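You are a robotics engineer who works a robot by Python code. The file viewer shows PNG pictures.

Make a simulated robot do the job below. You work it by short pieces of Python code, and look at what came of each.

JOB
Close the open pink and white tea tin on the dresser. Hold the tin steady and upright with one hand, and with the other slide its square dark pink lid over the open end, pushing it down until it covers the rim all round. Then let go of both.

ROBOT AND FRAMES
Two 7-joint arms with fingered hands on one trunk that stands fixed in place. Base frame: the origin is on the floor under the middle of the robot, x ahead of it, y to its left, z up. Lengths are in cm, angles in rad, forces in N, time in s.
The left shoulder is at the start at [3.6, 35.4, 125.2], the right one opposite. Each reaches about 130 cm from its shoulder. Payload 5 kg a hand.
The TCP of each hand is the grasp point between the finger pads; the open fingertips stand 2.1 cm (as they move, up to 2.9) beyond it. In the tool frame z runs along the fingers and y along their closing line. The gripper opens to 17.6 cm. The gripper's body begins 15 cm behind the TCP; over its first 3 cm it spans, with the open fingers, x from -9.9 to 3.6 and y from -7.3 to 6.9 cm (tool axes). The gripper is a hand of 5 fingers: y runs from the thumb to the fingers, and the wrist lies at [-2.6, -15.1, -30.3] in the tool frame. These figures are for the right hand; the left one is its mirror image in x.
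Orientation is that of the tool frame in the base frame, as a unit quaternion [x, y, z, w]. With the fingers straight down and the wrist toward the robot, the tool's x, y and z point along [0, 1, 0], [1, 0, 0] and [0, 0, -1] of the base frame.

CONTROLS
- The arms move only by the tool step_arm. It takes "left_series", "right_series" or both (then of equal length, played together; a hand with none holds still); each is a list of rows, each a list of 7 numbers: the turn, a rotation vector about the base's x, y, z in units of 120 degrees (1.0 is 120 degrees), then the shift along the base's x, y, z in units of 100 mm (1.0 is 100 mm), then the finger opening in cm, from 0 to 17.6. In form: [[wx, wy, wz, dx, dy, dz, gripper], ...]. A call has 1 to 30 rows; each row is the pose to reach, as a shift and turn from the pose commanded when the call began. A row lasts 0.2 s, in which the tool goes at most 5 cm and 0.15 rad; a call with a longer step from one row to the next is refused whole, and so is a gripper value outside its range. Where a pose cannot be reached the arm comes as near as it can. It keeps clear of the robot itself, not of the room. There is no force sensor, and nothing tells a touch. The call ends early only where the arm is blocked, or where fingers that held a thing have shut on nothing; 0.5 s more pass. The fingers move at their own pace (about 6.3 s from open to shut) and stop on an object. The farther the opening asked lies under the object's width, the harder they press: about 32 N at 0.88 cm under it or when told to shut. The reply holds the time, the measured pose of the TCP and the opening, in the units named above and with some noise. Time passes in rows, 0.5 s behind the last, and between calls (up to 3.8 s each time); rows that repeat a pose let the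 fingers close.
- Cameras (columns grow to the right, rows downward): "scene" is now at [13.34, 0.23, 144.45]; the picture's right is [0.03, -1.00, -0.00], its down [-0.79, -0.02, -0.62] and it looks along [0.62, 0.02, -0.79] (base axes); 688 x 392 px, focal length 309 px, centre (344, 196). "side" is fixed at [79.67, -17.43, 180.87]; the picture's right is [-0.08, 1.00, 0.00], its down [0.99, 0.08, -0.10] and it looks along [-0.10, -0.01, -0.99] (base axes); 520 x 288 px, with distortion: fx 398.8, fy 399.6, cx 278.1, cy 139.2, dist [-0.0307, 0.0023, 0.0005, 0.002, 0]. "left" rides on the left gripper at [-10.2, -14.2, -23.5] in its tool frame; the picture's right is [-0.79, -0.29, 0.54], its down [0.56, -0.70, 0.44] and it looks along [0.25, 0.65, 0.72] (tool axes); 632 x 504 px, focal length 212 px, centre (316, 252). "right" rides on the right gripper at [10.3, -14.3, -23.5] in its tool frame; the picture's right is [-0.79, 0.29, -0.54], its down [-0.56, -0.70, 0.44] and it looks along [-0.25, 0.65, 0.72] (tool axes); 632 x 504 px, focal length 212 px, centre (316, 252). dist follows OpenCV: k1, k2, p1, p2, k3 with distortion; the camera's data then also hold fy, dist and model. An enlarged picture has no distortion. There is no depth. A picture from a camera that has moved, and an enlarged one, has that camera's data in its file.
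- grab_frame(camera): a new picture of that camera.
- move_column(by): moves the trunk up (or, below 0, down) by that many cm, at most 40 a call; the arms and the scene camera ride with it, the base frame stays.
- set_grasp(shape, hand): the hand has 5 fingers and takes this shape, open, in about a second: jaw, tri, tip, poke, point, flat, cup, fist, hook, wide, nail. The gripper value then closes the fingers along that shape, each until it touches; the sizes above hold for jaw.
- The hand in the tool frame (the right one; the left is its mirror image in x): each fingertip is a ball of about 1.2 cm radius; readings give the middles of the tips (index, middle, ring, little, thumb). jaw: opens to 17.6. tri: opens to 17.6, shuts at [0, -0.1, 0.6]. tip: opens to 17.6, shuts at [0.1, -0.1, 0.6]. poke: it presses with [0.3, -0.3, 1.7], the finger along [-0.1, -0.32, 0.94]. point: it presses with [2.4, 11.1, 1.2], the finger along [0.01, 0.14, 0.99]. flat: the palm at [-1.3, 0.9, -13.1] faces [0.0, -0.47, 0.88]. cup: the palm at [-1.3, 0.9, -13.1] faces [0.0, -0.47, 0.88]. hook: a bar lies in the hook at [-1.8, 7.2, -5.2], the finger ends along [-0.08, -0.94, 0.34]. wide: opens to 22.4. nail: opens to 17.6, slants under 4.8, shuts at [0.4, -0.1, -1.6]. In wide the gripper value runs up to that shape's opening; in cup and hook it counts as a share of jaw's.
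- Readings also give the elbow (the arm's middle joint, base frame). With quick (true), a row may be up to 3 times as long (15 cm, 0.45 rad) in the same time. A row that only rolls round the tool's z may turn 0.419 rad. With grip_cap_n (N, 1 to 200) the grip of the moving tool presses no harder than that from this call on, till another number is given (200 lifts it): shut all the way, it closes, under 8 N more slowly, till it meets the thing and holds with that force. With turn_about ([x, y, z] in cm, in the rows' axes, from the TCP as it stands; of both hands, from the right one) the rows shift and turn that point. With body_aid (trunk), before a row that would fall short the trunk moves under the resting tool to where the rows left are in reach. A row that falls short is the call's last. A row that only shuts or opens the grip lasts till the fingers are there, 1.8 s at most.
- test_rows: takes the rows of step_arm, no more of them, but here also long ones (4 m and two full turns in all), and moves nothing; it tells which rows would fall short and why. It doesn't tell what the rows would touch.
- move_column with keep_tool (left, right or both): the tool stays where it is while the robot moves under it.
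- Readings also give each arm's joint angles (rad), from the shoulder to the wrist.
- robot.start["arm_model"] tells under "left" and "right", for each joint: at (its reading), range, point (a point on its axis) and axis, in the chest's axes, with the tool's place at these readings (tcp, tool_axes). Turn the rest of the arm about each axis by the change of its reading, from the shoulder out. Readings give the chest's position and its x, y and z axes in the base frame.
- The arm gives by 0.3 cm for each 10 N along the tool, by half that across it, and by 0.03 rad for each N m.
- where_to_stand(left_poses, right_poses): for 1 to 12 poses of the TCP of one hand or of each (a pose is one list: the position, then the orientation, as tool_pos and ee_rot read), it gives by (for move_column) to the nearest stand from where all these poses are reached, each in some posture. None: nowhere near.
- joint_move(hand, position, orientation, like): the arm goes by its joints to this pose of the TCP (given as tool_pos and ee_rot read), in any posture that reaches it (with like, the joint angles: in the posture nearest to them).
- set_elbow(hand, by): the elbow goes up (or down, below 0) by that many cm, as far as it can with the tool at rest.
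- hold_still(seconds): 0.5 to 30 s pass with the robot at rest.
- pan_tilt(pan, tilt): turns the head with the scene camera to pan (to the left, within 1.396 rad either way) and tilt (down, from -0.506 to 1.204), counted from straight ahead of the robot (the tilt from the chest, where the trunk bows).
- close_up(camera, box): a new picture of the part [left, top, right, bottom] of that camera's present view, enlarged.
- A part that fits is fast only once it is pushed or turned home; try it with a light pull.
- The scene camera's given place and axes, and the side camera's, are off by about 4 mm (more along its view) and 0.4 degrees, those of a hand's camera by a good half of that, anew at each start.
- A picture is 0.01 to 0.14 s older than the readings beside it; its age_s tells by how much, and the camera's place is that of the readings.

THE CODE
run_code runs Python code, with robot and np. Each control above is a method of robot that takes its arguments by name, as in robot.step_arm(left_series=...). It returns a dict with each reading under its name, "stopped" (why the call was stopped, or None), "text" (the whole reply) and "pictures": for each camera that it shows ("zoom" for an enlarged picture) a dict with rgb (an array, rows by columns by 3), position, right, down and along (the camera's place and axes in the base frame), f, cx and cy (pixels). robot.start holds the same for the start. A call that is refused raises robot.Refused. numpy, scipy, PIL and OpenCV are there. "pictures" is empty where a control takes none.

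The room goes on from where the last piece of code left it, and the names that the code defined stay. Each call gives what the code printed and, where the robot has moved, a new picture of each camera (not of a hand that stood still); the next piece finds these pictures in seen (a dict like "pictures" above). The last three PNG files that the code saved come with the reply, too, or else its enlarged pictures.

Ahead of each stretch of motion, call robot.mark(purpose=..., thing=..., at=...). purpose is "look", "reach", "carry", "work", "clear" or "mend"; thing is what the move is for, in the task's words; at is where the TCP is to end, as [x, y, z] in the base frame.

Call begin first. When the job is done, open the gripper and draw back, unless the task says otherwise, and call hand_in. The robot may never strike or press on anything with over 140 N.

Request:
begin()

```text
The code runs in /workdir/runs/start0.
clock: 0.0
left_tool_pos: [74.91, 13.58, 108.47]
left_ee_rot: [0.707, 0.707, 0.0, 0.001]
left_opening: 17.55
left_shape: jaw
left_fingertips: [[-1.07, 10.05, 0.63], [1.94, 9.96, 0.72], [4.8, 10.11, -0.02], [7.45, 9.75, -3.17], [0.0, -10.13, 0.39]]
left_joint angles: [1.248, 0.351, -0.78, 1.97, 0.684, -2.039, 0.983]
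left_elbow: [48.93, 50.3, 109.59]
right_tool_pos: [66.61, -53.48, 101.85]
right_ee_rot: [0.707, 0.708, -0.001, 0.0]
right_opening: 17.56
right_shape: jaw
right_fingertips: [[1.15, 10.08, 0.59], [-1.87, 9.99, 0.78], [-4.84, 10.12, 0.02], [-7.56, 9.93, -3.23], [-0.03, -10.12, 0.43]]
right_joint angles: [0.737, 1.255, -0.354, 2.176, 1.119, -1.487, 0.681]
right_elbow: [16.41, -82.78, 114.53]
trunk travel left (down, up): [-41.1, 39.0]
chest position: [3.4, 0.03, 125.33]
chest axes: [[0.9969, -0.0005, -0.0787], [0.0005, 1.0, 0.0], [0.0787, -0.0001, 0.9969]]
head pan, tilt: [0.031, 0.894]
at 0 s; pictures: scene, right, left, side
```

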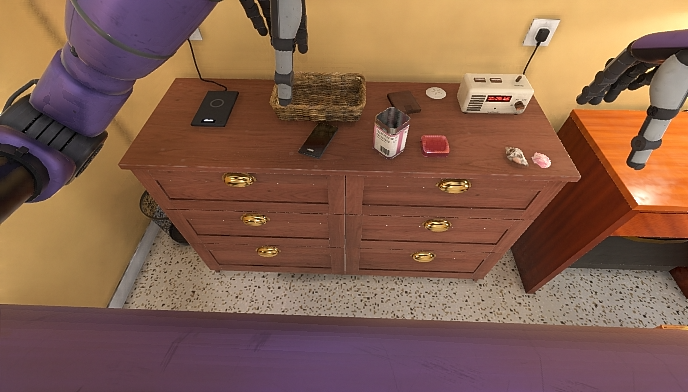

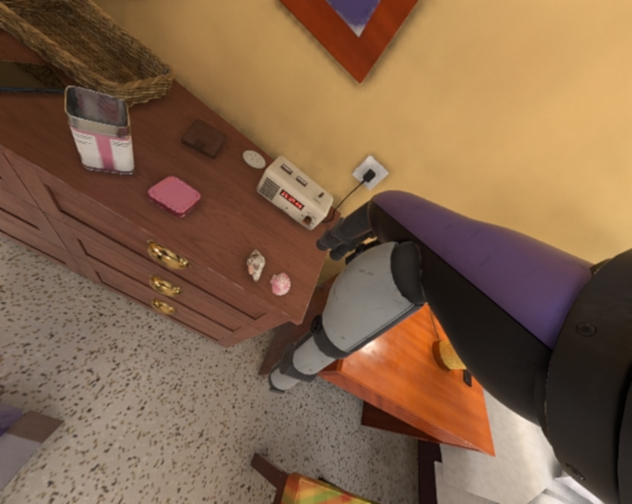

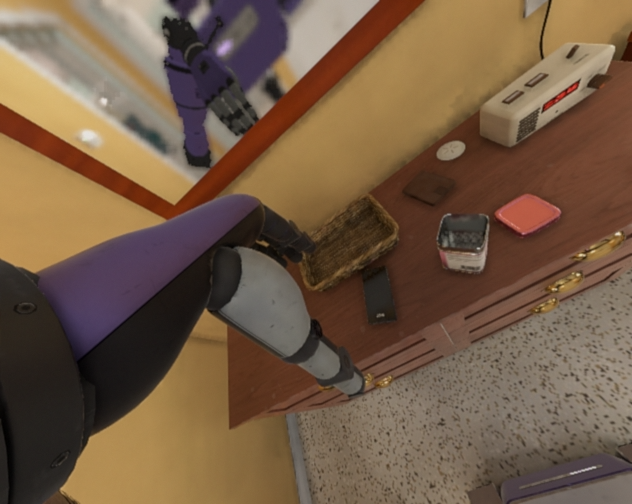

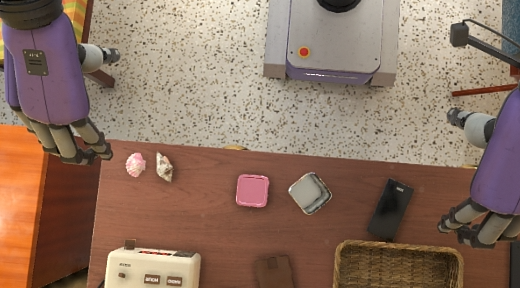

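```python
import json
print(robot.start.keys())
for k,v in robot.start.items():
    if k not in('pictures','text'): print(k,v)
for k,p in robot.start['pictures'].items():
    print(k,{a:b for a,b in p.items() if a!='rgb'})
from PIL import Image
Z={}
def zoom(cam,box,name=None):
    r=robot.close_up(camera=cam,box=box)
    p=r['pictures']['zoom']
    if name:
        Z[name]=p; Image.fromarray(p['rgb']).save(name+'.png')
    print(name,p['rgb'].shape,{a:b for a,b in p.items() if a!='rgb'})
    return p
zoom('scene',[360,95,470,170],'sc0')
zoom('side',[225,160,345,225],'si0')
zoom('right',[50,70,220,230],'r0')
```

```text
dict_keys(['stopped', 'text', 'clock', 'left_tool_pos', 'left_ee_rot', 'left_opening', 'left_shape', 'left_fingertips', 'left_joint angles', 'left_elbow', 'right_tool_pos', 'right_ee_rot', 'right_opening', 'right_shape', 'right_fingertips', 'right_joint angles', 'right_elbow', 'trunk travel left (down, up)', 'chest position', 'chest axes', 'head pan, tilt', 'pictures', 'arm_model'])
stopped None
clock 0.0
left_tool_pos [74.91, 13.58, 108.47]
left_ee_rot [0.707, 0.707, 0.0, 0.001]
left_opening 17.55
left_shape jaw
left_fingertips [[-1.07, 10.05, 0.63], [1.94, 9.96, 0.72], [4.8, 10.11, -0.02], [7.45, 9.75, -3.17], [0.0, -10.13, 0.39]]
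left_joint angles [1.248, 0.351, -0.78, 1.97, 0.684, -2.039, 0.983]
left_elbow [48.93, 50.3, 109.59]
right_tool_pos [66.61, -53.48, 101.85]
right_ee_rot [0.707, 0.708, -0.001, 0.0]
right_opening 17.56
right_shape jaw
right_fingertips [[1.15, 10.08, 0.59], [-1.87, 9.99, 0.78], [-4.84, 10.12, 0.02], [-7.56, 9.93, -3.23], [-0.03, -10.12, 0.43]]
right_joint angles [0.737, 1.255, -0.354, 2.176, 1.119, -1.487, 0.681]
right_elbow [16.41, -82.78, 114.53]
trunk travel left (down, up) [-41.1, 39.0]
chest position [3.4, 0.03, 125.33]
chest axes [[0.9969, -0.0005, -0.0787], [0.0005, 1.0, 0.0], [0.0787, -0.0001, 0.9969]]
head pan, tilt [0.031, 0.894]
arm_model {'left': {'at': [1.24843, 0.35151, -0.78103, 1.97013, 0.68365, -2.0382, 0.98227], 'range': [[-1.15192, 2.96706], [-0.40143, 2.56563], [-2.56563, 2.56563], [0.03491, 2.51327], [-2.86234, 2.86234], [-2.00713, 2.00713], [-3.00197, 3.00197]], 'point': [[0.2, 26.84, -0.05], [0.2, 35.42, -0.05], [13.6, 40.58, -4.32], [46.5, 50.18, -12.04], [51.1, 39.45, -2.31], [53.09, 16.17, 18.57], [56.79, 16.17, 14.51]], 'axis': [[0.0, -1.0, 0.0], [0.3031, 0.0, 0.953], [-0.8947, -0.3443, 0.2846], [0.0197, -0.6669, -0.7449], [-0.0633, 0.7427, -0.6666], [-0.6149, -0.5551, -0.5601], [-0.6732, -0.0003, 0.7394]], 'slides': [False, False, False, False, False, False, False], 'tcp': [70.9, 13.56, -10.17], 'tool_axes': [[-0.0002, 1.0, 0.0003], [0.9957, 0.0002, 0.0927], [0.0927, 0.0003, -0.9957]]}, 'right': {'at': [0.73583, 1.25524, -0.3536, 2.17608, 1.11893, -1.48789, 0.68033], 'range': [[-1.15192, 2.96706], [-0.40143, 2.56563], [-2.56563, 2.56563], [0.03491, 2.51327], [-2.86234, 2.86234], [-2.00713, 2.00713], [-3.00197, 3.00197]], 'point': [[0.2, -26.83, -0.05], [0.2, -35.41, -0.05], [3.37, -49.64, -3.45], [14.11, -82.47, -9.91], [25.92, -75.84, -3.03], [45.61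, -56.12, 11.29], [49.31, -56.12, 7.22]], 'axis': [[0.0, -1.0, 0.0], [-0.7316, 0.0, -0.6818], [0.2115, -0.9507, -0.2269], [-0.3546, -0.291, 0.8886], [0.6286, 0.6293, 0.457], [0.4679, -0.7753, 0.4242], [0.6712, -0.0005, -0.7413]], 'slides': [False, False, False, False, False, False, False], 'tcp': [63.34, -53.53, -17.5], 'tool_axes': [[-0.0021, 1.0, -0.0026], [0.9959, 0.0023, 0.0899], [0.09, -0.0024, -0.9959]]}}
scene {'position': array([ 13.34,   0.23, 144.45]), 'right': array([ 3.120e-02, -9.995e-01, -5.000e-04]), 'down': array([-0.7875, -0.0243, -0.6158]), 'along': array([ 0.6155,  0.0196, -0.7879]), 'f': 309.3, 'cx': 344.0, 'cy': 196.0, 'age_s': 0.04}
right {'position': array([ 52.33, -43.51, 125.48]), 'right': array([ 0.2914, -0.7889,  0.5411]), 'down': array([-0.703 , -0.5602, -0.4381]), 'along': array([ 0.6487, -0.2528, -0.7179]), 'f': 211.5, 'cx': 316.0, 'cy': 252.0, 'age_s': 0.045}
left {'position': array([ 60.65,   3.31, 132.01]), 'right': array([-0.2874, -0.7905, -0.5407]), 'down': array([-0.7027,  0.5577, -0.4418]), 'along': array([ 0.6508,  0.253 , -0.7159]), 'f': 211.5, 'cx': 316.0, 'cy': 252.0, 'age_s': 0.04}
side {'position': array([ 79.67, -17.43, 180.87]), 'right': array([-0.0818,  0.9967,  0.    ]), 'down': array([ 0.9912,  0.0813, -0.1048]), 'along': array([-0.1045, -0.0086, -0.9945]), 'f': 398.8, 'cx': 278.1, 'cy': 139.2, 'fy': 399.6, 'dist': array([-0.0307,  0.0023,  0.0005,  0.002 ,  0.    ]), 'model': 'radial', 'age_s': 0.056}
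sc0 (392, 688, 3) {'position': array([ 13.34,   0.23, 144.45]), 'right': array([ 3.120e-02, -9.995e-01, -5.000e-04]), 'down': array([-0.7875, -0.0243, -0.6158]), 'along': array([ 0.6155,  0.0196, -0.7879]), 'f': 1616.4, 'cx': -27.1, 'cy': 527.9, 'age_s': 0.04}
si0 (289, 520, 3) {'position': array([ 79.67, -17.43, 180.87]), 'right': array([-0.0818,  0.9967,  0.    ]), 'down': array([ 0.9912,  0.0813, -0.1048]), 'along': array([-0.1045, -0.0086, -0.9945]), 'f': 1725.9, 'cx': 230.5, 'cy': -86.2, 'age_s': 0.056}
r0 (504, 632, 3) {'position': array([ 52.33, -43.51, 125.48]), 'right': array([ 0.2914, -0.7889,  0.5411]), 'down': array([-0.703 , -0.5602, -0.4381]), 'along': array([ 0.6487, -0.2528, -0.7179]), 'f': 666.3, 'cx': 886.1, 'cy': 573.3, 'age_s': 0.045}
at 0 s; pictures: sc0.png, si0.png, r0.png
```

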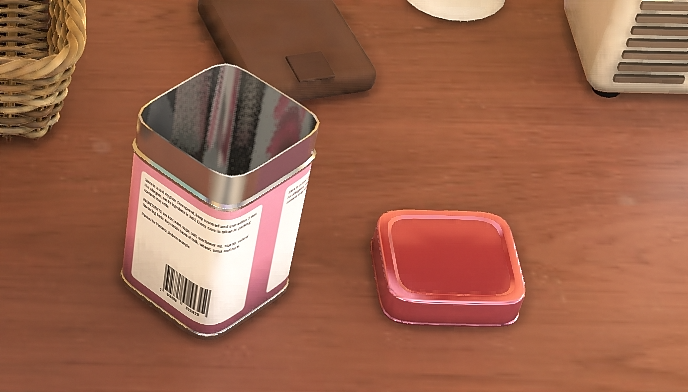

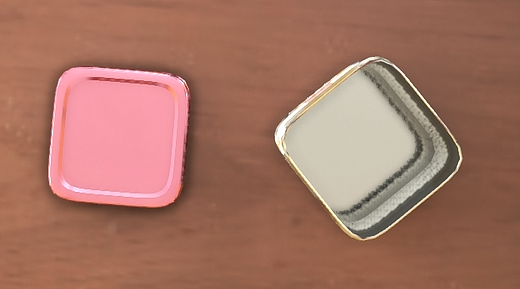

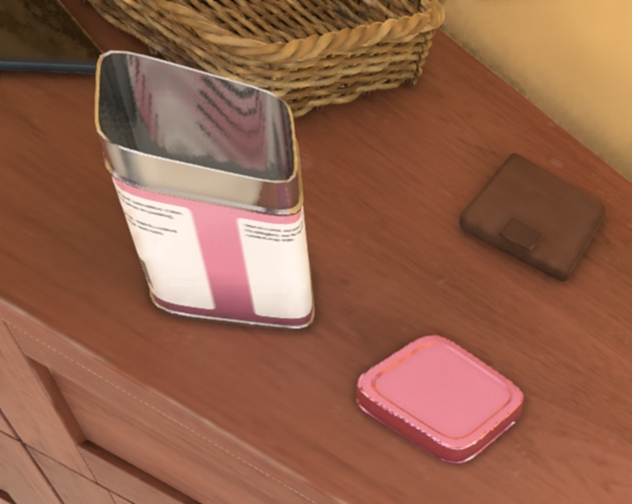

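```python
zoom('left',[425,180,575,290],'l0')
zoom('scene',[365,102,420,162],'sc1')
zoom('scene',[412,127,458,162],'sc2')
zoom('side',[283,166,338,219],'si1')
zoom('side',[228,168,278,213],'si2')
zoom('left',[420,200,510,280],'l1')
zoom('right',[55,78,155,182],'r1')
zoom('right',[138,166,215,226],'r2')
zoom('left',[488,184,570,244],'l2')
for n in ['l0','sc1','si1']: Image.fromarray(Z[n]['rgb']).save(n+'.png')
```

```text
l0 (504, 632, 3) {'position': array([ 60.65,   3.31, 132.01]), 'right': array([-0.2874, -0.7905, -0.5407]), 'down': array([-0.7027,  0.5577, -0.4418]), 'along': array([ 0.6508,  0.253 , -0.7159]), 'f': 891.2, 'cx': -459.3, 'cy': 323.6, 'age_s': 0.04}
sc1 (392, 688, 3) {'position': array([ 13.34,   0.23, 144.45]), 'right': array([ 3.120e-02, -9.995e-01, -5.000e-04]), 'down': array([-0.7875, -0.0243, -0.6158]), 'along': array([ 0.6155,  0.0196, -0.7879]), 'f': 2020.6, 'cx': 27.1, 'cy': 614.1, 'age_s': 0.04}
sc2 (392, 688, 3) {'position': array([ 13.34,   0.23, 144.45]), 'right': array([ 3.120e-02, -9.995e-01, -5.000e-04]), 'down': array([-0.7875, -0.0243, -0.6158]), 'along': array([ 0.6155,  0.0196, -0.7879]), 'f': 3463.8, 'cx': -675.2, 'cy': 772.8, 'age_s': 0.04}
si1 (289, 520, 3) {'position': array([ 79.67, -17.43, 180.87]), 'right': array([-0.0818,  0.9967,  0.    ]), 'down': array([ 0.9912,  0.0813, -0.1048]), 'along': array([-0.1045, -0.0086, -0.9945]), 'f': 2173.6, 'cx': 83.4, 'cy': -145.7, 'age_s': 0.056}
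si2 (289, 520, 3) {'position': array([ 79.67, -17.43, 180.87]), 'right': array([-0.0818,  0.9967,  0.    ]), 'down': array([ 0.9912,  0.0813, -0.1048]), 'along': array([-0.1045, -0.0086, -0.9945]), 'f': 2560.0, 'cx': 421.3, 'cy': -184.6, 'age_s': 0.056}
l1 (504, 632, 3) {'position': array([ 60.65,   3.31, 132.01]), 'right': array([-0.2874, -0.7905, -0.5407]), 'down': array([-0.7027,  0.5577, -0.4418]), 'along': array([ 0.6508,  0.253 , -0.7159]), 'f': 1332.6, 'cx': -622.7, 'cy': 327.6, 'age_s': 0.04}
r1 (504, 632, 3) {'position': array([ 52.33, -43.51, 125.48]), 'right': array([ 0.2914, -0.7889,  0.5411]), 'down': array([-0.703 , -0.5602, -0.4381]), 'along': array([ 0.6487, -0.2528, -0.7179]), 'f': 1025.1, 'cx': 1338.5, 'cy': 843.2, 'age_s': 0.045}
r2 (504, 632, 3) {'position': array([ 52.33, -43.51, 125.48]), 'right': array([ 0.2914, -0.7889,  0.5411]), 'down': array([-0.703 , -0.5602, -0.4381]), 'along': array([ 0.6487, -0.2528, -0.7179]), 'f': 1736.1, 'cx': 1461.0, 'cy': 711.6, 'age_s': 0.045}
l2 (504, 632, 3) {'position': array([ 60.65,   3.31, 132.01]), 'right': array([-0.2874, -0.7905, -0.5407]), 'down': array([-0.7027,  0.5577, -0.4418]), 'along': array([ 0.6508,  0.253 , -0.7159]), 'f': 1630.3, 'cx': -1325.7, 'cy': 544.9, 'age_s': 0.04}
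at 0 s; pictures: l0.png, sc1.png, si1.png
```

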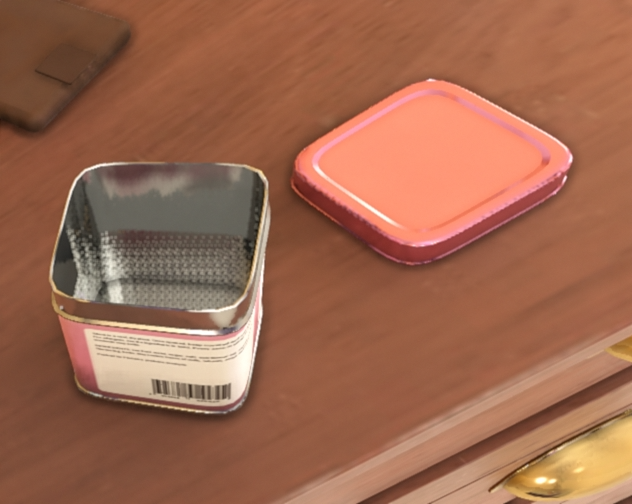

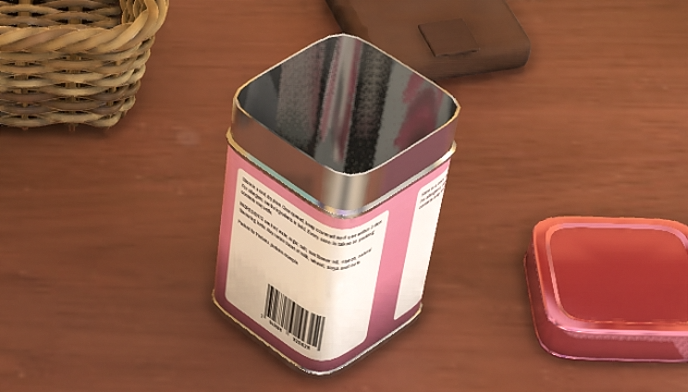

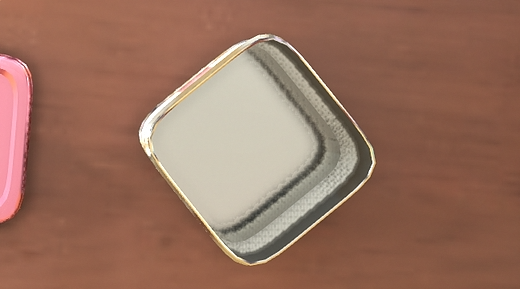

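```python
for n in ['l1','r1','sc2']: Image.fromarray(Z[n]['rgb']).save(n+'.png')
```

```text
at 0 s; pictures: l1.png, r1.png, sc2.png
```

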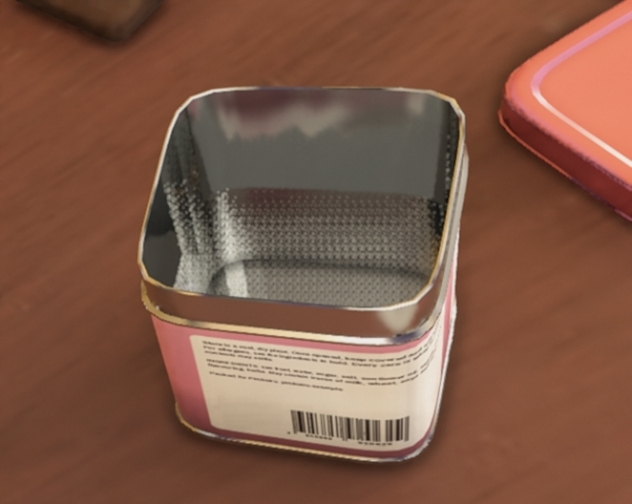

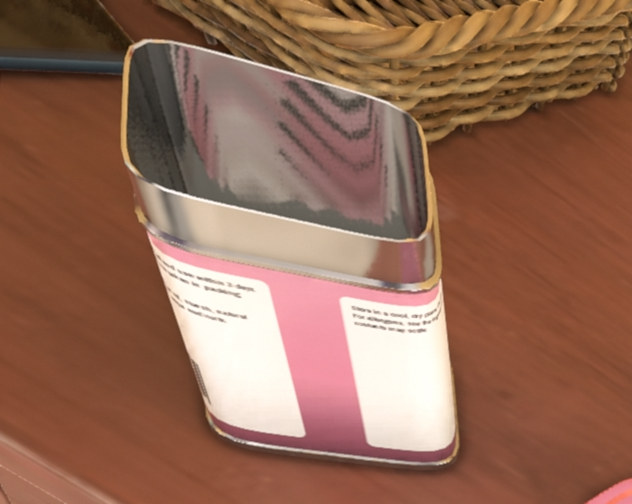

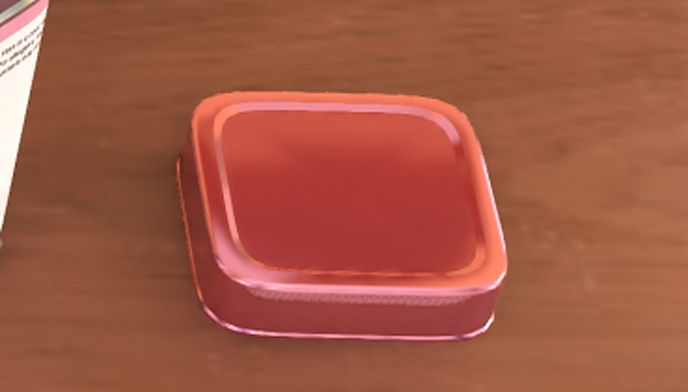

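```python
for n in ['l2','r2','si2']: Image.fromarray(Z[n]['rgb']).save(n+'.png')
```

```text
at 0 s; pictures: l2.png, r2.png, si2.png
```

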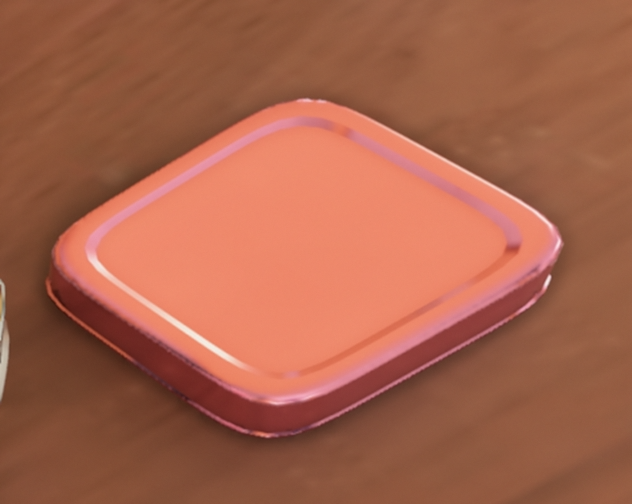

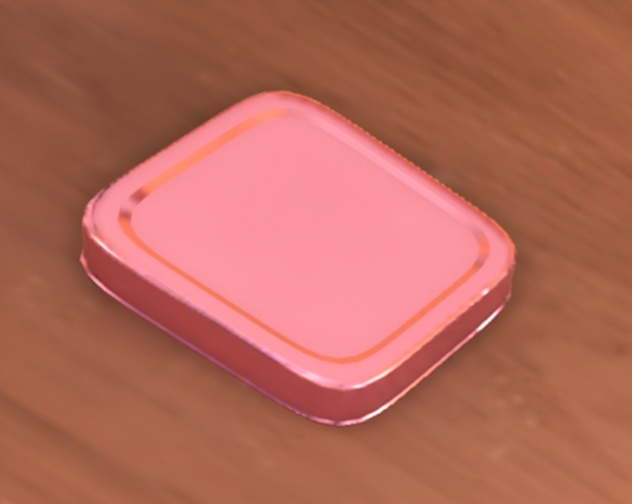

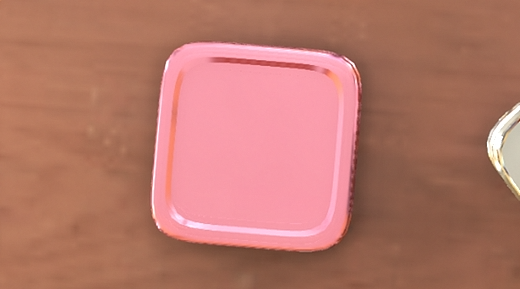

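```python
from scipy.spatial.transform import Rotation as R
from scipy.optimize import least_squares
import cv2
def camM(p):
    M=np.array([p['right'],p['down'],p['along']],float)
    u,s,vt=np.linalg.svd(M); return u@vt
def proj(p,X,d=None):
    X=np.atleast_2d(X).astype(float); M=camM(p); c=np.array(p['position'],float)
    Y=(X-c)@M.T
    if d is not None:
        Y=R.from_rotvec(d[3:6]).apply(Y-d[:3])
    return np.c_[p['cx']+p['f']*Y[:,0]/Y[:,2], p['cy']+p['f']*Y[:,1]/Y[:,2]]
def ray(p,uv,d=None):
    M=camM(p); v=np.array([(uv[0]-p['cx'])/p['f'],(uv[1]-p['cy'])/p['f'],1.]); c=np.array(p['position'],float)
    if d is not None:
        v=R.from_rotvec(d[3:6]).inv().apply(v); c=c+M.T@d[:3]
    v=M.T@v
    return c,v/np.linalg.norm(v)
def onz(p,uv,z,d=None):
    c,v=ray(p,uv,d); return c+v*(z-c[2])/v[2]
def tri(obs):
    A=np.zeros((3,3));b=np.zeros(3)
    for o in obs:
        c,v=ray(*o); P=np.eye(3)-np.outer(v,v);A+=P;b+=P@c
    return np.linalg.solve(A,b)
def rsq(w,r,n=10):
    pts=[]
    h=w/2-r
    for k,(sx,sy) in enumerate([(1,1),(-1,1),(-1,-1),(1,-1)]):
        for a in np.linspace(k*np.pi/2,(k+1)*np.pi/2,n):
            pts.append([sx*h+r*np.cos(a),sy*h+r*np.sin(a),0])
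    return np.array(pts)
def outline(x,y,z,yaw,w,r):
    return R.from_euler('z',yaw).apply(rsq(w,r))+[x,y,z]
def sdist(poly,pts):
    pts=np.array(pts,float); A=poly;B=np.roll(poly,-1,0);D=B-A
    out=[]
    area=np.sum(A[:,0]*B[:,1]-A[:,1]*B[:,0])
    for q in pts:
        t=np.clip(((q-A)*D).sum(1)/((D*D).sum(1)+1e-12),0,1); C=A+D*t[:,None]; dd=np.linalg.norm(q-C,axis=1);i=dd.argmin()
        s=np.sign(D[i,0]*(q-A[i])[1]-D[i,1]*(q-A[i])[0])*np.sign(area)
        out.append(-s*dd[i])
    return np.array(out)
rim={'sc1':[(345,34),(300,53),(262,73),(236,93),(236,108),(270,133),(310,160),(350,175),(400,155),(440,130),(459,108),(440,88),(400,62),(370,43)],
'si1':[(268,37),(220,70),(180,101),(150,135),(170,173),(205,223),(245,264),(290,241),(340,202),(374,163),(355,124),(320,78),(295,49)],
'l1':[(240,89),(320,89),(400,89),(450,96),(464,120),(456,190),(445,255),(425,296),(390,308),(300,304),(210,297),(160,286),(140,258),(152,205),(170,135),(190,99)],
'r1':[(150,40),(220,54),(300,76),(380,98),(420,125),(428,180),(429,225),(400,241),(320,226),(240,208),(170,191),(130,165),(123,110),(127,60)]}
base={'sc1':[(213,300),(240,328),(280,358),(320,374),(360,360),(400,331),(420,310)],
'l1':[(180,420),(210,440),(280,451),(350,460),(400,460),(428,445)],
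'r1':[(210,425),(240,445),(310,455),(380,463),(430,467),(456,452)]}
bead={'sc1':[(229,140),(260,169),(300,198),(345,217),(390,196),(430,168),(454,148)],
'l1':[(146,303),(180,323),(260,332),(340,338),(400,338)],
'r1':[(140,217),(175,241),(250,259),(330,276),(400,289),(436,280)]}
lidtop={'sc2':[(240,92),(320,93),(410,96),(460,110),(483,160),(501,230),(505,275),(470,293),(380,291),(280,287),(228,275),(207,220),(195,160),(194,110)],
'si2':[(200,41),(260,45),(320,50),(354,68),(357,120),(351,190),(340,238),(300,250),(240,245),(185,240),(154,215),(156,150),(162,85),(172,54)],
'l2':[(310,99),(400,137),(490,187),(550,222),(558,250),(500,291),(420,336),(340,384),(280,403),(220,384),(150,335),(80,287),(54,255),(80,218),(160,172),(240,124)],
'r2':[(280,92),(350,122),(430,175),(495,222),(514,258),(470,305),(410,355),(345,389),(280,367),(200,313),(120,260),(88,218),(120,180),(190,134),(245,102)]}
lidbot={'sc2':[(178,170),(186,240),(200,305),(240,333),(340,338),(440,339),(485,330)],
'l2':[(48,290),(100,340),(170,389),(230,427),(280,436),(360,406),(450,355),(530,305),(550,280)],
'r2':[(82,260),(110,295),(190,347),(270,399),(340,426),(390,406),(450,356),(505,305)]}
camof={'sc':'scene','si':'side','l':'left','r':'right'}
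cams=['scene','side','left','right']
def cn(n): return camof[n.rstrip('0123456789')]
def res(v,show=False):
    x,y,zt,yaw,w,r,z0,wb,zb,wbd,lx,ly,lz,lyaw,lw,lr,lwb=v[:17]
    D={c:v[17+6*i:23+6*i] for i,c in enumerate(cams)}
    out=[]
    for nm,S,O in[('rim',rim,outline(x,y,zt,yaw,w,r)),('base',base,outline(x,y,z0+0.1,yaw,wb,r+(wb-w)/2)),('bead',bead,outline(x,y,zb,yaw,wbd,r+(wbd-w)/2)),('lt',lidtop,outline(lx,ly,lz,lyaw,lw,lr)),('lb',lidbot,outline(lx,ly,z0+0.05,lyaw,lwb,lr+(lwb-lw)/2))]:
        for n,pts in S.items():
            e=sdist(proj(Z[n],O,D[cn(n)]),pts); out+=list(e/2)
            if show: print(nm,n,np.round(e,1))
    for c in cams:
        s=1 if c in('scene','side') else .6
        out+=list(D[c][:3]/(np.array([.3,.3,.5])*s))+list(D[c][3:]/(0.005*s))
    return np.array(out)
print(tri([(Z['sc1'],(347,104)),(Z['si1'],(261,150)),(Z['l1'],(305,190)),(Z['r1'],(277,142))]),tri([(Z['sc2'],(347,188)),(Z['si2'],(256,146)),(Z['l2'],(303,240)),(Z['r2'],(301,235))]))
a=tri([(Z['sc1'],(347,104)),(Z['si1'],(261,150)),(Z['l1'],(305,190)),(Z['r1'],(277,142))]);b=tri([(Z['sc2'],(347,188)),(Z['si2'],(256,146)),(Z['l2'],(303,240)),(Z['r2'],(301,235))])
v0=np.r_[a,0.7,7.5,1.2,b[2]-2,7.8,a[2]-2,7.8,b,0,7.8,1.3,7.9,np.zeros(24)]
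sol=least_squares(res,v0); V=sol.x
res(V,True)
sd=np.sqrt(np.diag(np.linalg.inv(sol.jac.T@sol.jac)))
for n,a,s in zip('x,y,zt,yaw,w,r,z0,wb,zb,wbd,lx,ly,lz,lyaw,lw,lr,lwb'.split(','),V,sd): print(n,round(a,3),round(s,3))
DC={c:V[17+6*i:23+6*i] for i,c in enumerate(cams)}
print(DC)
```

```text
[ 81.3796828  -10.43678935  91.49960636] [ 82.06415121 -24.01321716  81.99876522]
rim sc1 [ 1.2 -1.1  1.2  0.   1.   0.8  0.9 -1.8  0.5  1.1  0.9  0.2  1.2  1.4]
rim si1 [ 0.1 -1.6 -0.5  0.5 -2.7  1.2  2.3 -2.  -0.5 -0.1 -0.9  0.8 -0.3]
rim l1 [-1.2 -1.  -0.8  1.7 -1.5  1.4  2.   1.2 -0.9  0.8  1.9 -0.5 -0.6 -0.8
 -1.4  0.4]
rim r1 [-0.5 -0.6 -0.   0.8  0.8  0.8 -2.  -0.3  0.4 -0.1 -0.6 -1.8  1.1 -1.2]
base sc1 [-0.5 -0.5 -0.1 -3.2  1.1  0.2  0.4]
base l1 [ 1.4  1.8  2.   0.5 -1.8 -0.2]
base r1 [-0.   0.2 -0.2 -0.4 -0.7 -1.2]
bead sc1 [-0.4  1.1  2.5  1.4 -0.2 -1.7  0.9]
bead l1 [ 2.2  0.   0.3 -1.9 -2.9]
bead r1 [-0.1 -0.9 -0.6  0.6  0.5  0.3]
lt sc2 [-0.6  0.2 -0.8 -0.2  0.   0.7  0.1 -0.3 -0.7 -2.3  1.   0.4  2.  -0.6]
lt si2 [ 0.5  1.4  1.6  0.5  0.3  0.5  0.8  0.8  1.1  0.8 -0.4  0.5  0.7  0.3]
lt l2 [ 1.3 -0.3 -1.  -0.1  0.3 -3.7 -3.5 -0.8  0.5  0.1  0.   0.8  0.5  0.9
 -1.3 -1.9]
lt r2 [ 0.7  0.7  2.2  0.5 -1.2 -0.7 -0.2  1.3  3.6  1.4  0.  -2.5 -0.7  0.9
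 -1.3]
lb sc2 [-2.4  1.3  0.6  0.8  0.8 -0.6  0.5]
lb l2 [-1.7  1.   0.1 -1.5  0.3  2.3  1.5 -2.5  1.3]
lb r2 [-0.6 -0.8  0.1  1.   1.1 -0.2  0.2 -2.3]
x 81.381 0.234
y -10.419 0.144
zt 91.069 0.303
yaw 0.76 0.007
w 7.287 0.043
r 1.347 0.057
z0 79.76 0.361
wb 7.516 0.074
zb 89.153 0.313
wbd 7.505 0.092
lx 82.139 0.246
ly -24.105 0.149
lz 81.351 0.356
lyaw -0.001 0.005
lw 7.569 0.042
lr 1.369 0.042
lwb 7.815 0.058
{'scene': array([-0.00468231,  0.16797712,  0.29731214,  0.00534233,  0.00362593,
        0.00198788]), 'side': array([-0.1245559 , -0.1357194 ,  0.31621003, -0.00233977,  0.00397684,
        0.00253727]), 'left': array([-0.14624554, -0.0876767 ,  0.01026496, -0.00358774, -0.00101362,
       -0.00388559]), 'right': array([-0.00062322,  0.0394561 , -0.0219851 , -0.00102917, -0.00059586,
        0.00474375])}
at 0 s; pictures: none, as the robot has not moved
```

```python
TIN=V[:3].copy(); TYAW=V[3]; Z0=V[6]; LID=V[10:13].copy()
up=np.array([0,0,1.])
def axes(psi): return np.array([np.cos(psi),np.sin(psi),0]),np.array([np.sin(psi),-np.cos(psi),0])
def ori(psi,theta):
    u,h=axes(psi); z=h*np.cos(theta)-up*np.sin(theta); x=np.cross(u,z)
    return R.from_matrix(np.c_[x,u,z])
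S=dict(robot.start)
CMD={h:[np.array(S[h+'_tool_pos'],float),R.from_quat(S[h+'_ee_rot']),17.6] for h in('left','right')}
def rows_of(hand,poses):
    p0,r0,_=CMD[hand]
    return [[*map(float,(r*r0.inv()).as_rotvec()/np.radians(120)),*map(float,(np.array(p)-p0)/10),float(g)] for p,r,g in poses]
u,h=axes(TYAW)
for th in (30,35,40):
    RL=ori(TYAW,np.radians(th)); PL=np.r_[TIN[:2],85.6]-1.7*h
    pre=PL-RL.apply([0,0,9])
    L=rows_of('left',[(pre,RL,12),(PL,RL,12),(PL,RL,7.5),(PL,RL,7.5),(PL,RL,7.5)])
    R0=ori(0,np.pi/2);R1=ori(TYAW,np.pi/2)
    Rr=rows_of('right',[(np.r_[LID[:2],90],R0,11),(np.r_[LID[:2],82.8],R0,11),(np.r_[LID[:2],96],R0,7.6),(np.r_[TIN[:2],97],R1,7.6),(np.r_[TIN[:2],91.5],R1,7.6)])
    print(th,robot.test_rows(left_series=L,right_series=Rr)['text'])
zoom('side',[400,0,520,260],'a');zoom('side',[0,0,140,180],'b');zoom('scene',[560,20,688,180],'c')
```

```text
30 every row is in reach
left fingertips at the last pose, as now bent (base frame): [[88.0, -3.1, 86.3], [87.0, -2.0, 83.7], [85.7, -0.5, 81.5], [82.6, 2.3, 80.8], [73.0, -16.4, 85.5]]
right fingertips at the last pose, as now bent (base frame): [[87.7, -2.7, 91.0], [89.8, -4.9, 90.9], [91.9, -6.9, 91.6], [93.5, -9.1, 94.8], [74.0, -17.4, 91.2]]
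35 every row is in reach
left fingertips at the last pose, as now bent (base frame): [[88.1, -3.1, 86.2], [86.9, -1.9, 83.7], [85.5, -0.2, 81.8], [82.4, 2.6, 81.4], [72.9, -16.4, 85.5]]
right fingertips at the last pose, as now bent (base frame): [[87.7, -2.7, 91.0], [89.8, -4.9, 90.9], [91.9, -6.9, 91.6], [93.5, -9.1, 94.8], [74.0, -17.4, 91.2]]
40 every row is in reach
left fingertips at the last pose, as now bent (base frame): [[88.1, -3.1, 86.1], [86.8, -1.8, 83.8], [85.2, 0.0, 82.0], [82.1, 2.8, 82.0], [72.9, -16.4, 85.4]]
right fingertips at the last pose, as now bent (base frame): [[87.7, -2.7, 91.0], [89.8, -4.9, 90.9], [91.9, -6.9, 91.6], [93.5, -9.1, 94.8], [74.0, -17.4, 91.2]]
a (289, 520, 3) {'position': array([ 79.67, -17.43, 180.87]), 'right': array([-0.0818,  0.9967,  0.    ]), 'down': array([ 0.9912,  0.0813, -0.1048]), 'along': array([-0.1045, -0.0086, -0.9945]), 'f': 438.6, 'cx': 206.6, 'cy': 154.8, 'age_s': 0.056}
b (289, 520, 3) {'position': array([ 79.67, -17.43, 180.87]), 'right': array([-0.0818,  0.9967,  0.    ]), 'down': array([ 0.9912,  0.0813, -0.1048]), 'along': array([-0.1045, -0.0086, -0.9945]), 'f': 627.8, 'cx': 448.2, 'cy': 223.6, 'age_s': 0.056}
c (392, 688, 3) {'position': array([ 13.34,   0.23, 144.45]), 'right': array([ 3.120e-02, -9.995e-01, -5.000e-04]), 'down': array([-0.7875, -0.0243, -0.6158]), 'along': array([ 0.6155,  0.0196, -0.7879]), 'f': 757.7, 'cx': -154.8, 'cy': 431.2, 'age_s': 0.04}
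at 0 s; pictures: scene, side, a.png, b.png, c.png
```

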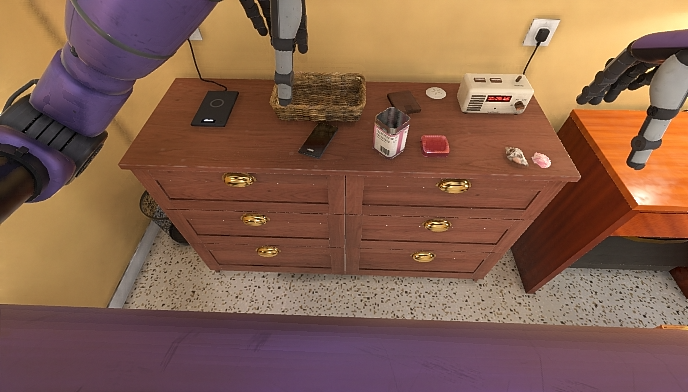

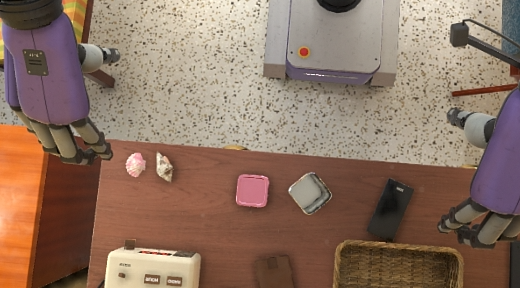

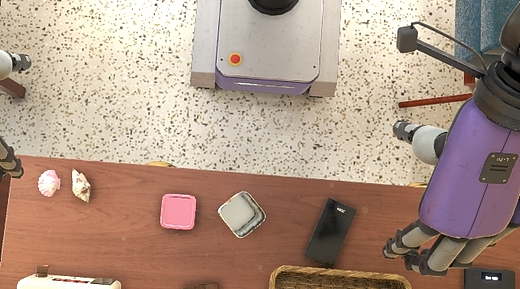

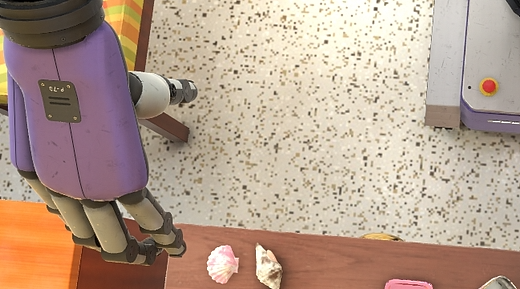

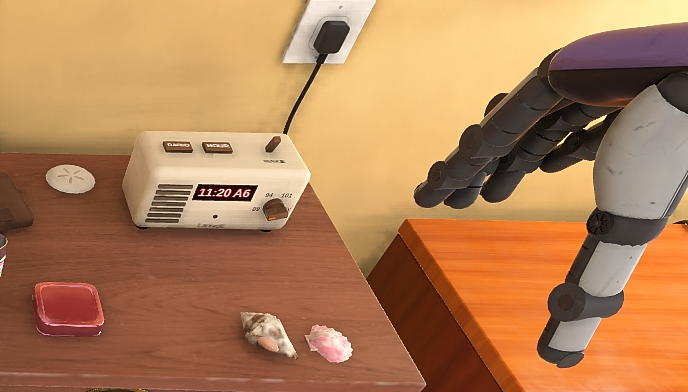

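```python
RL=ori(TYAW,np.radians(35)); PL=np.r_[TIN[:2],85.8]-1.7*h
robot.mark(purpose="reach",thing="tea tin",at=[float(a) for a in PL])
r=robot.set_grasp(shape='tri',hand='left'); print(r['text'])
```

```text
clock: 0.9
left_tool_pos: [74.88, 13.63, 108.44]
left_ee_rot: [0.706, 0.708, 0.0, -0.001]
left_opening: 17.4
left_shape: tri
left_fingertips: [[-1.5, 9.92, 0.62], [1.53, 9.98, 0.69], [4.4, -1.28, -9.3], [6.44, -1.61, -9.79], [0.0, -10.13, 0.39]]
left_joint angles: [1.25, 0.351, -0.782, 1.969, 0.682, -2.04, 0.983]
left_elbow: [49.09, 50.45, 109.89]
right_tool_pos: [66.63, -53.51, 101.77]
right_ee_rot: [0.707, 0.708, -0.002, 0.0]
right_opening: 17.57
right_shape: jaw
right_fingertips: [[1.15, 10.08, 0.59], [-1.87, 9.99, 0.78], [-4.84, 10.12, 0.02], [-7.56, 9.93, -3.23], [-0.03, -10.12, 0.43]]
right_joint angles: [0.738, 1.253, -0.354, 2.176, 1.119, -1.492, 0.679]
right_elbow: [16.61, -82.47, 114.14]
trunk travel left (down, up): [-41.1, 39.0]
chest position: [3.38, 0.02, 125.33]
chest axes: [[0.9969, -0.0005, -0.0786], [0.0005, 1.0, 0.0001], [0.0786, -0.0002, 0.9969]]
head pan, tilt: [0.031, 0.894]
at 1 s; pictures: scene, side
```

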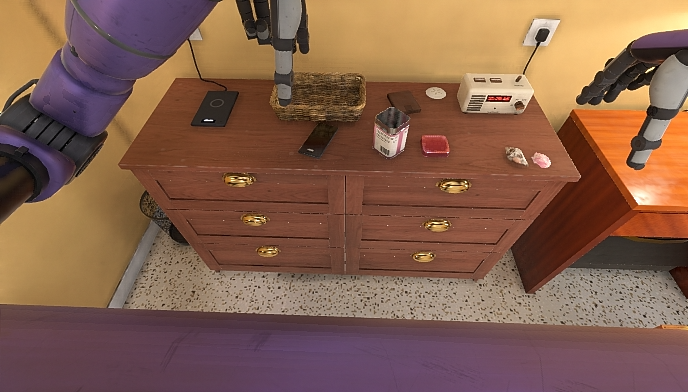

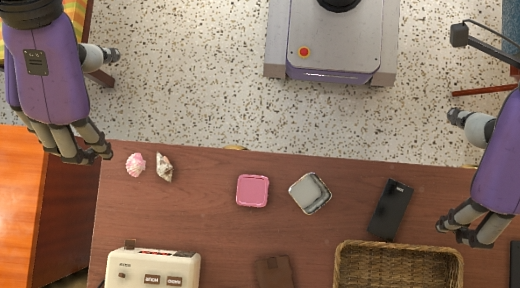

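```python
def ss(t): t=np.clip(t,0,1); return t*t*(3-2*t)
def bez(P,t):
    P=[np.array(p,float) for p in P]
    while len(P)>1: P=[a*(1-t)+b*t for a,b in zip(P,P[1:])]
    return P[0]
def path(hand,ctrl,r1,g1,n,rspan=(0,1),gspan=(0,1)):
    p0,r0,g0=CMD[hand]; rv=(r1*r0.inv()).as_rotvec(); out=[]
    for i in range(1,n+1):
        t=i/n
        out.append((bez([p0]+list(ctrl),ss(t)),R.from_rotvec(rv*ss((t-rspan[0])/(rspan[1]-rspan[0])))*r0,g0+(g1-g0)*np.clip((t-gspan[0])/(gspan[1]-gspan[0]),0,1)))
    return out
def steps(hand,poses):
    q=[CMD[hand]]+list(poses)
    return max(np.linalg.norm(a[0]-b[0]) for a,b in zip(q,q[1:])),max((a[1]*b[1].inv()).magnitude() for a,b in zip(q,q[1:]))
def go(left=None,right=None,**kw):
    global S
    a={}
    if left: a['left_series']=rows_of('left',left)
    if right: a['right_series']=rows_of('right',right)
    S=robot.step_arm(**a,**kw)
    if left: CMD['left']=list(left[-1])
    if right: CMD['right']=list(right[-1])
    print(S['text']); print('stopped:',S['stopped'])
    for hd in('left','right'):
        print(hd,'err',np.round(np.array(S[hd+'_tool_pos'])-CMD[hd][0],2),np.round((R.from_quat(S[hd+'_ee_rot'])*CMD[hd][1].inv()).as_rotvec(),4))
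    return S
PL=np.r_[TIN[:2],85.3]-2.0*h
zl=RL.apply([0,0,1.])
p0=CMD['left'][0]
pl=path('left',[p0+[-3,-5,-6],PL-14*zl,PL],RL,11.5,20,rspan=(0,.72),gspan=(0,.65))
print(steps('left',pl))
for p,r_,g in pl:
    tips=p+r_.apply([[-1.5,g/2+1.25,1.3],[1.5,g/2+1.25,1.3],[0,-g/2-1.3,1.1]])
    d=tips-TIN
    print(np.round(p,1),round(g,1),'u',np.round(d@u,1),'h',np.round(d@h,1),'z',np.round(tips[:,2],1),'x',np.round(tips[:,0].max(),1))
print(robot.test_rows(left_series=rows_of('left',pl))['text'])
print('basket corner',tri([(robot.start['pictures']['side'],(337,243)),(robot.start['pictures']['scene'],(365,104))]))
```

```text
(np.float64(2.6262457095677654), 0.12504065033609088)
[ 74.8  13.5 108.3] 17.1 u [17.9 19.9  4.5] h [-14.  -16.2 -28.5] z [107.1 107.1 107.2] x 84.7
[ 74.7  13.2 108. ] 16.7 u [17.5 19.5  4.1] h [-14.2 -16.4 -28. ] z [106.9 106.8 106.7] x 84.3
[ 74.4  12.6 107.3] 16.2 u [17.1 19.   3.5] h [-14.3 -16.7 -27.3] z [106.6 106.2 105.9] x 83.9
[ 74.1  11.9 106.5] 15.7 u [16.5 18.3  2.6] h [-14.5 -16.8 -26.3] z [106.  105.5 104.9] x 83.4
[ 73.8  10.9 105.4] 15.3 u [15.8 17.4  1.6] h [-14.5 -17.  -25.1] z [105.3 104.5 103.7] x 82.8
[ 73.5   9.8 104.2] 14.8 u [15.  16.4  0.4] h [-14.5 -16.9 -23.7] z [104.3 103.2 102.4] x 82.3
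[ 73.2   8.5 102.7] 14.3 u [14.1 15.3 -0.8] h [-14.3 -16.7 -22.1] z [103.  101.7 101. ] x 81.8
[ 73.1   6.9 101.2] 13.8 u [13.1 14.1 -1.9] h [-13.9 -16.3 -20.2] z [101.6 100.   99.5] x 81.3
[73.2  5.3 99.4] 13.4 u [12.1 12.8 -3. ] h [-13.3 -15.5 -18.2] z [100.   98.1  97.9] x 81.0
[73.4  3.5 97.6] 12.9 u [11.1 11.6 -3.9] h [-12.4 -14.6 -16.2] z [98.2 96.2 96.3] x 80.8
[73.8  1.7 95.8] 12.4 u [10.1 10.4 -4.7] h [-11.3 -13.4 -14. ] z [96.4 94.2 94.7] x 80.9
[74.3 -0.1 94. ] 12.0 u [ 9.1  9.3 -5.3] h [-10.  -11.9 -11.9] z [94.5 92.2 93.1] x 81.1
[75.1 -1.8 92.3] 11.5 u [ 8.3  8.3 -5.7] h [ -8.5 -10.3  -9.8] z [92.8 90.3 91.5] x 81.5
[75.9 -3.5 90.6] 11.5 u [ 7.8  7.8 -6.2] h [-6.8 -8.6 -7.9] z [91.1 88.6 90. ] x 82.3
[76.8 -5.  89.1] 11.5 u [ 7.4  7.4 -6.6] h [-5.1 -6.8 -6.1] z [89.6 87.2 88.5] x 83.2
[77.8 -6.4 87.8] 11.5 u [ 7.2  7.2 -6.9] h [-3.5 -5.2 -4.5] z [88.3 85.9 87.2] x 84.2
[78.6 -7.4 86.8] 11.5 u [ 7.1  7.1 -7. ] h [-2.1 -3.8 -3.1] z [87.3 84.8 86.1] x 85.0
[79.4 -8.3 86. ] 11.5 u [ 7.  7. -7.] h [-1.  -2.7 -2.1] z [86.5 84.  85.3] x 85.8
[79.8 -8.8 85.5] 11.5 u [ 7.  7. -7.] h [-0.3 -2.  -1.3] z [86.  83.5 84.8] x 86.2
[80.  -9.  85.3] 11.5 u [ 7.  7. -7.] h [-0.1 -1.8 -1.1] z [85.8 83.3 84.7] x 86.4
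every row is in reach
left fingertips at the last pose, as now bent (base frame): [[87.9, -3.1, 86.3], [86.9, -1.9, 83.8], [71.9, -2.5, 87.2], [70.5, -1.7, 85.8], [72.7, -16.2, 85.2]]
basket corner [92.40804285 -3.27807646 88.40904076]
at 1 s; pictures: scene, side
```

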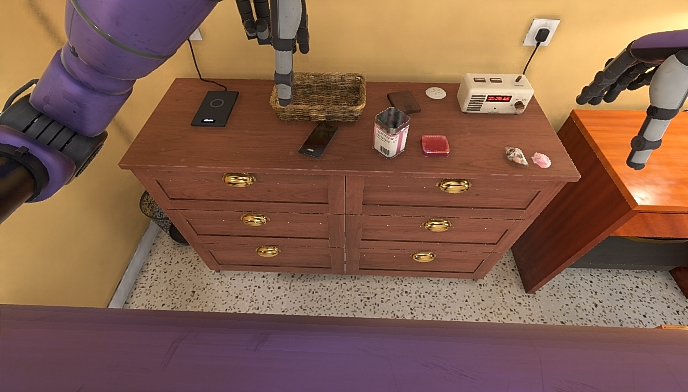

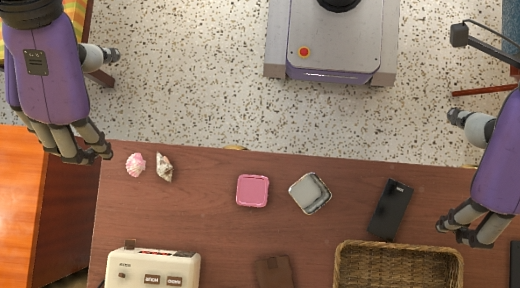

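```python
robot.mark(purpose="reach",thing="tea tin",at=[float(a) for a in PL])
go(left=pl)
```

```text
clock: 6.2
left_tool_pos: [79.86, -8.7, 85.53]
left_ee_rot: [0.35, 0.816, -0.181, 0.422]
left_opening: 11.5
left_shape: tri
left_fingertips: [[-1.53, 7.07, 0.66], [1.48, 6.99, 0.68], [4.35, -1.29, -9.61], [6.41, -1.5, -10.78], [0.01, -7.14, 0.48]]
left_joint angles: [0.78, 0.211, -1.169, 1.881, -0.255, -1.485, 2.311]
left_elbow: [37.35, 42.39, 88.78]
right_tool_pos: [66.6, -53.47, 101.91]
right_ee_rot: [0.707, 0.708, -0.002, 0.0]
right_opening: 17.57
right_shape: jaw
right_fingertips: [[1.15, 10.08, 0.59], [-1.87, 9.99, 0.78], [-4.84, 10.12, 0.02], [-7.56, 9.93, -3.23], [-0.03, -10.12, 0.43]]
right_joint angles: [0.738, 1.251, -0.356, 2.176, 1.117, -1.492, 0.681]
right_elbow: [16.61, -82.47, 114.14]
left joints allow a turn about the tool's z of: [1.92, -1.571]
trunk travel left (down, up): [-41.1, 39.0]
chest position: [3.38, 0.01, 125.33]
chest axes: [[0.9969, -0.0004, -0.0787], [0.0004, 1.0, 0.0002], [0.0787, -0.0002, 0.9969]]
head pan, tilt: [0.031, 0.894]
stopped: None
left err [-0.14  0.27  0.23] [ 0.0039  0.0037 -0.    ]
right err [-0.01  0.01  0.06] [-0.0014  0.0014  0.    ]
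at 6 s; pictures: scene, left, side
```

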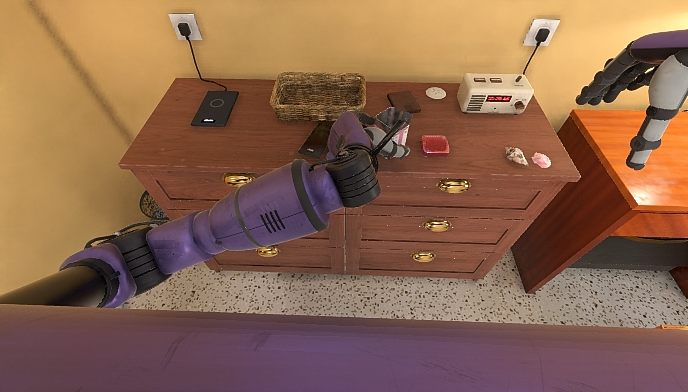

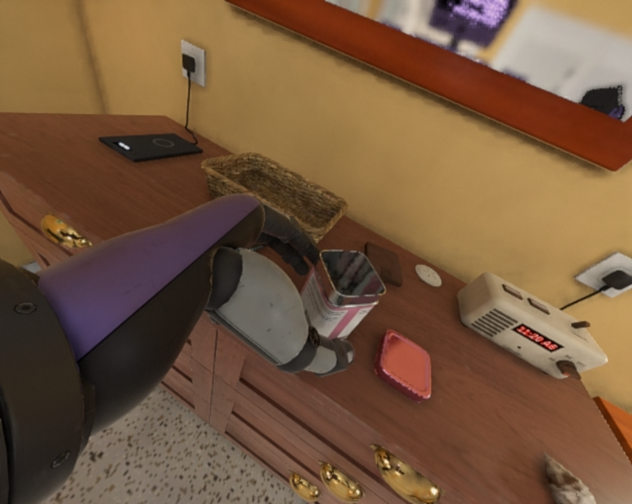

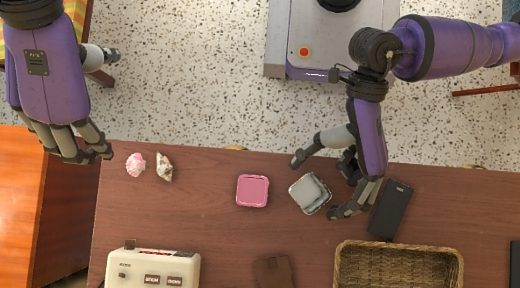

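```python
def overlay(n,polys,d=None,pts=None,out=None,sc=2):
    im=cv2.resize(Z[n]['rgb'],None,fx=sc,fy=sc,interpolation=cv2.INTER_CUBIC)
    cols=[(0,255,0),(0,255,255),(255,255,0),(0,0,255),(255,255,255),(255,0,255)]
    for O,c in zip(polys,cols):
        q=proj(Z[n],O,d)*sc
        cv2.polylines(im,[np.round(q*16).astype(np.int32)],True,c,1,cv2.LINE_AA,4)
    if pts is not None:
        for P in pts:
            q=proj(Z[n],P,d)[0]*sc; rad=1.2*Z[n]['f']/((P-Z[n]['position'])@Z[n]['along'])*sc
            cv2.circle(im,(int(q[0]),int(q[1])),int(rad),(255,0,0),1,cv2.LINE_AA)
    Image.fromarray(im).save((out or n)+'.png')
def tips(hd): return np.array(S[hd+'_tool_pos'])+R.from_quat(S[hd+'_ee_rot']).apply(S[hd+'_fingertips'])
def models(v):
    x,y,zt,yaw,w,r,z0,wb,zb,wbd,lx,ly,lz,lyaw,lw,lr,lwb=v[:17]
    return [outline(x,y,zt,yaw,w,r),outline(x,y,z0+0.1,yaw,wb,r+(wb-w)/2),outline(x,y,zb,yaw,wbd,r+(wbd-w)/2),outline(lx,ly,lz,lyaw,lw,lr),outline(lx,ly,z0+0.05,lyaw,lwb,lr+(lwb-lw)/2)]
zoom('left',[285,240,405,350],'l3'); zoom('left',[360,322,450,408],'l4'); zoom('side',[270,140,380,228],'si3')
print('expected cam',CMD['left'][0]+CMD['left'][1].apply([-10.2,-14.2,-23.5]), seen['left']['position'])
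overlay('l3',models(V),DC['left'],tips('left'));overlay('l4',models(V),DC['left']);overlay('si3',models(V),DC['side'],tips('left'))
```

```text
l3 (504, 632, 3) {'position': array([ 60.37,  -9.08, 107.54]), 'right': array([ 0.4105, -0.8483,  0.3344]), 'down': array([-0.4815, -0.5131, -0.7104]), 'along': array([ 0.7743,  0.1306, -0.6192]), 'f': 969.1, 'cx': 183.1, 'cy': 55.0, 'age_s': 0.027}
l4 (504, 632, 3) {'position': array([ 60.37,  -9.08, 107.54]), 'right': array([ 0.4105, -0.8483,  0.3344]), 'down': array([-0.4815, -0.5131, -0.7104]), 'along': array([ 0.7743,  0.1306, -0.6192]), 'f': 1239.6, 'cx': -205.6, 'cy': -410.2, 'age_s': 0.027}
si3 (289, 520, 3) {'position': array([ 79.67, -17.43, 180.87]), 'right': array([-0.0818,  0.9967,  0.    ]), 'down': array([ 0.9912,  0.0813, -0.1048]), 'along': array([-0.1045, -0.0086, -0.9945]), 'f': 1309.4, 'cx': 105.8, 'cy': -2.7, 'age_s': 0.043}
expected cam [ 60.47863128  -9.04888285 107.13439711] [ 60.37  -9.08 107.54]
at 6 s; pictures: l3.png, l4.png, si3.png
```

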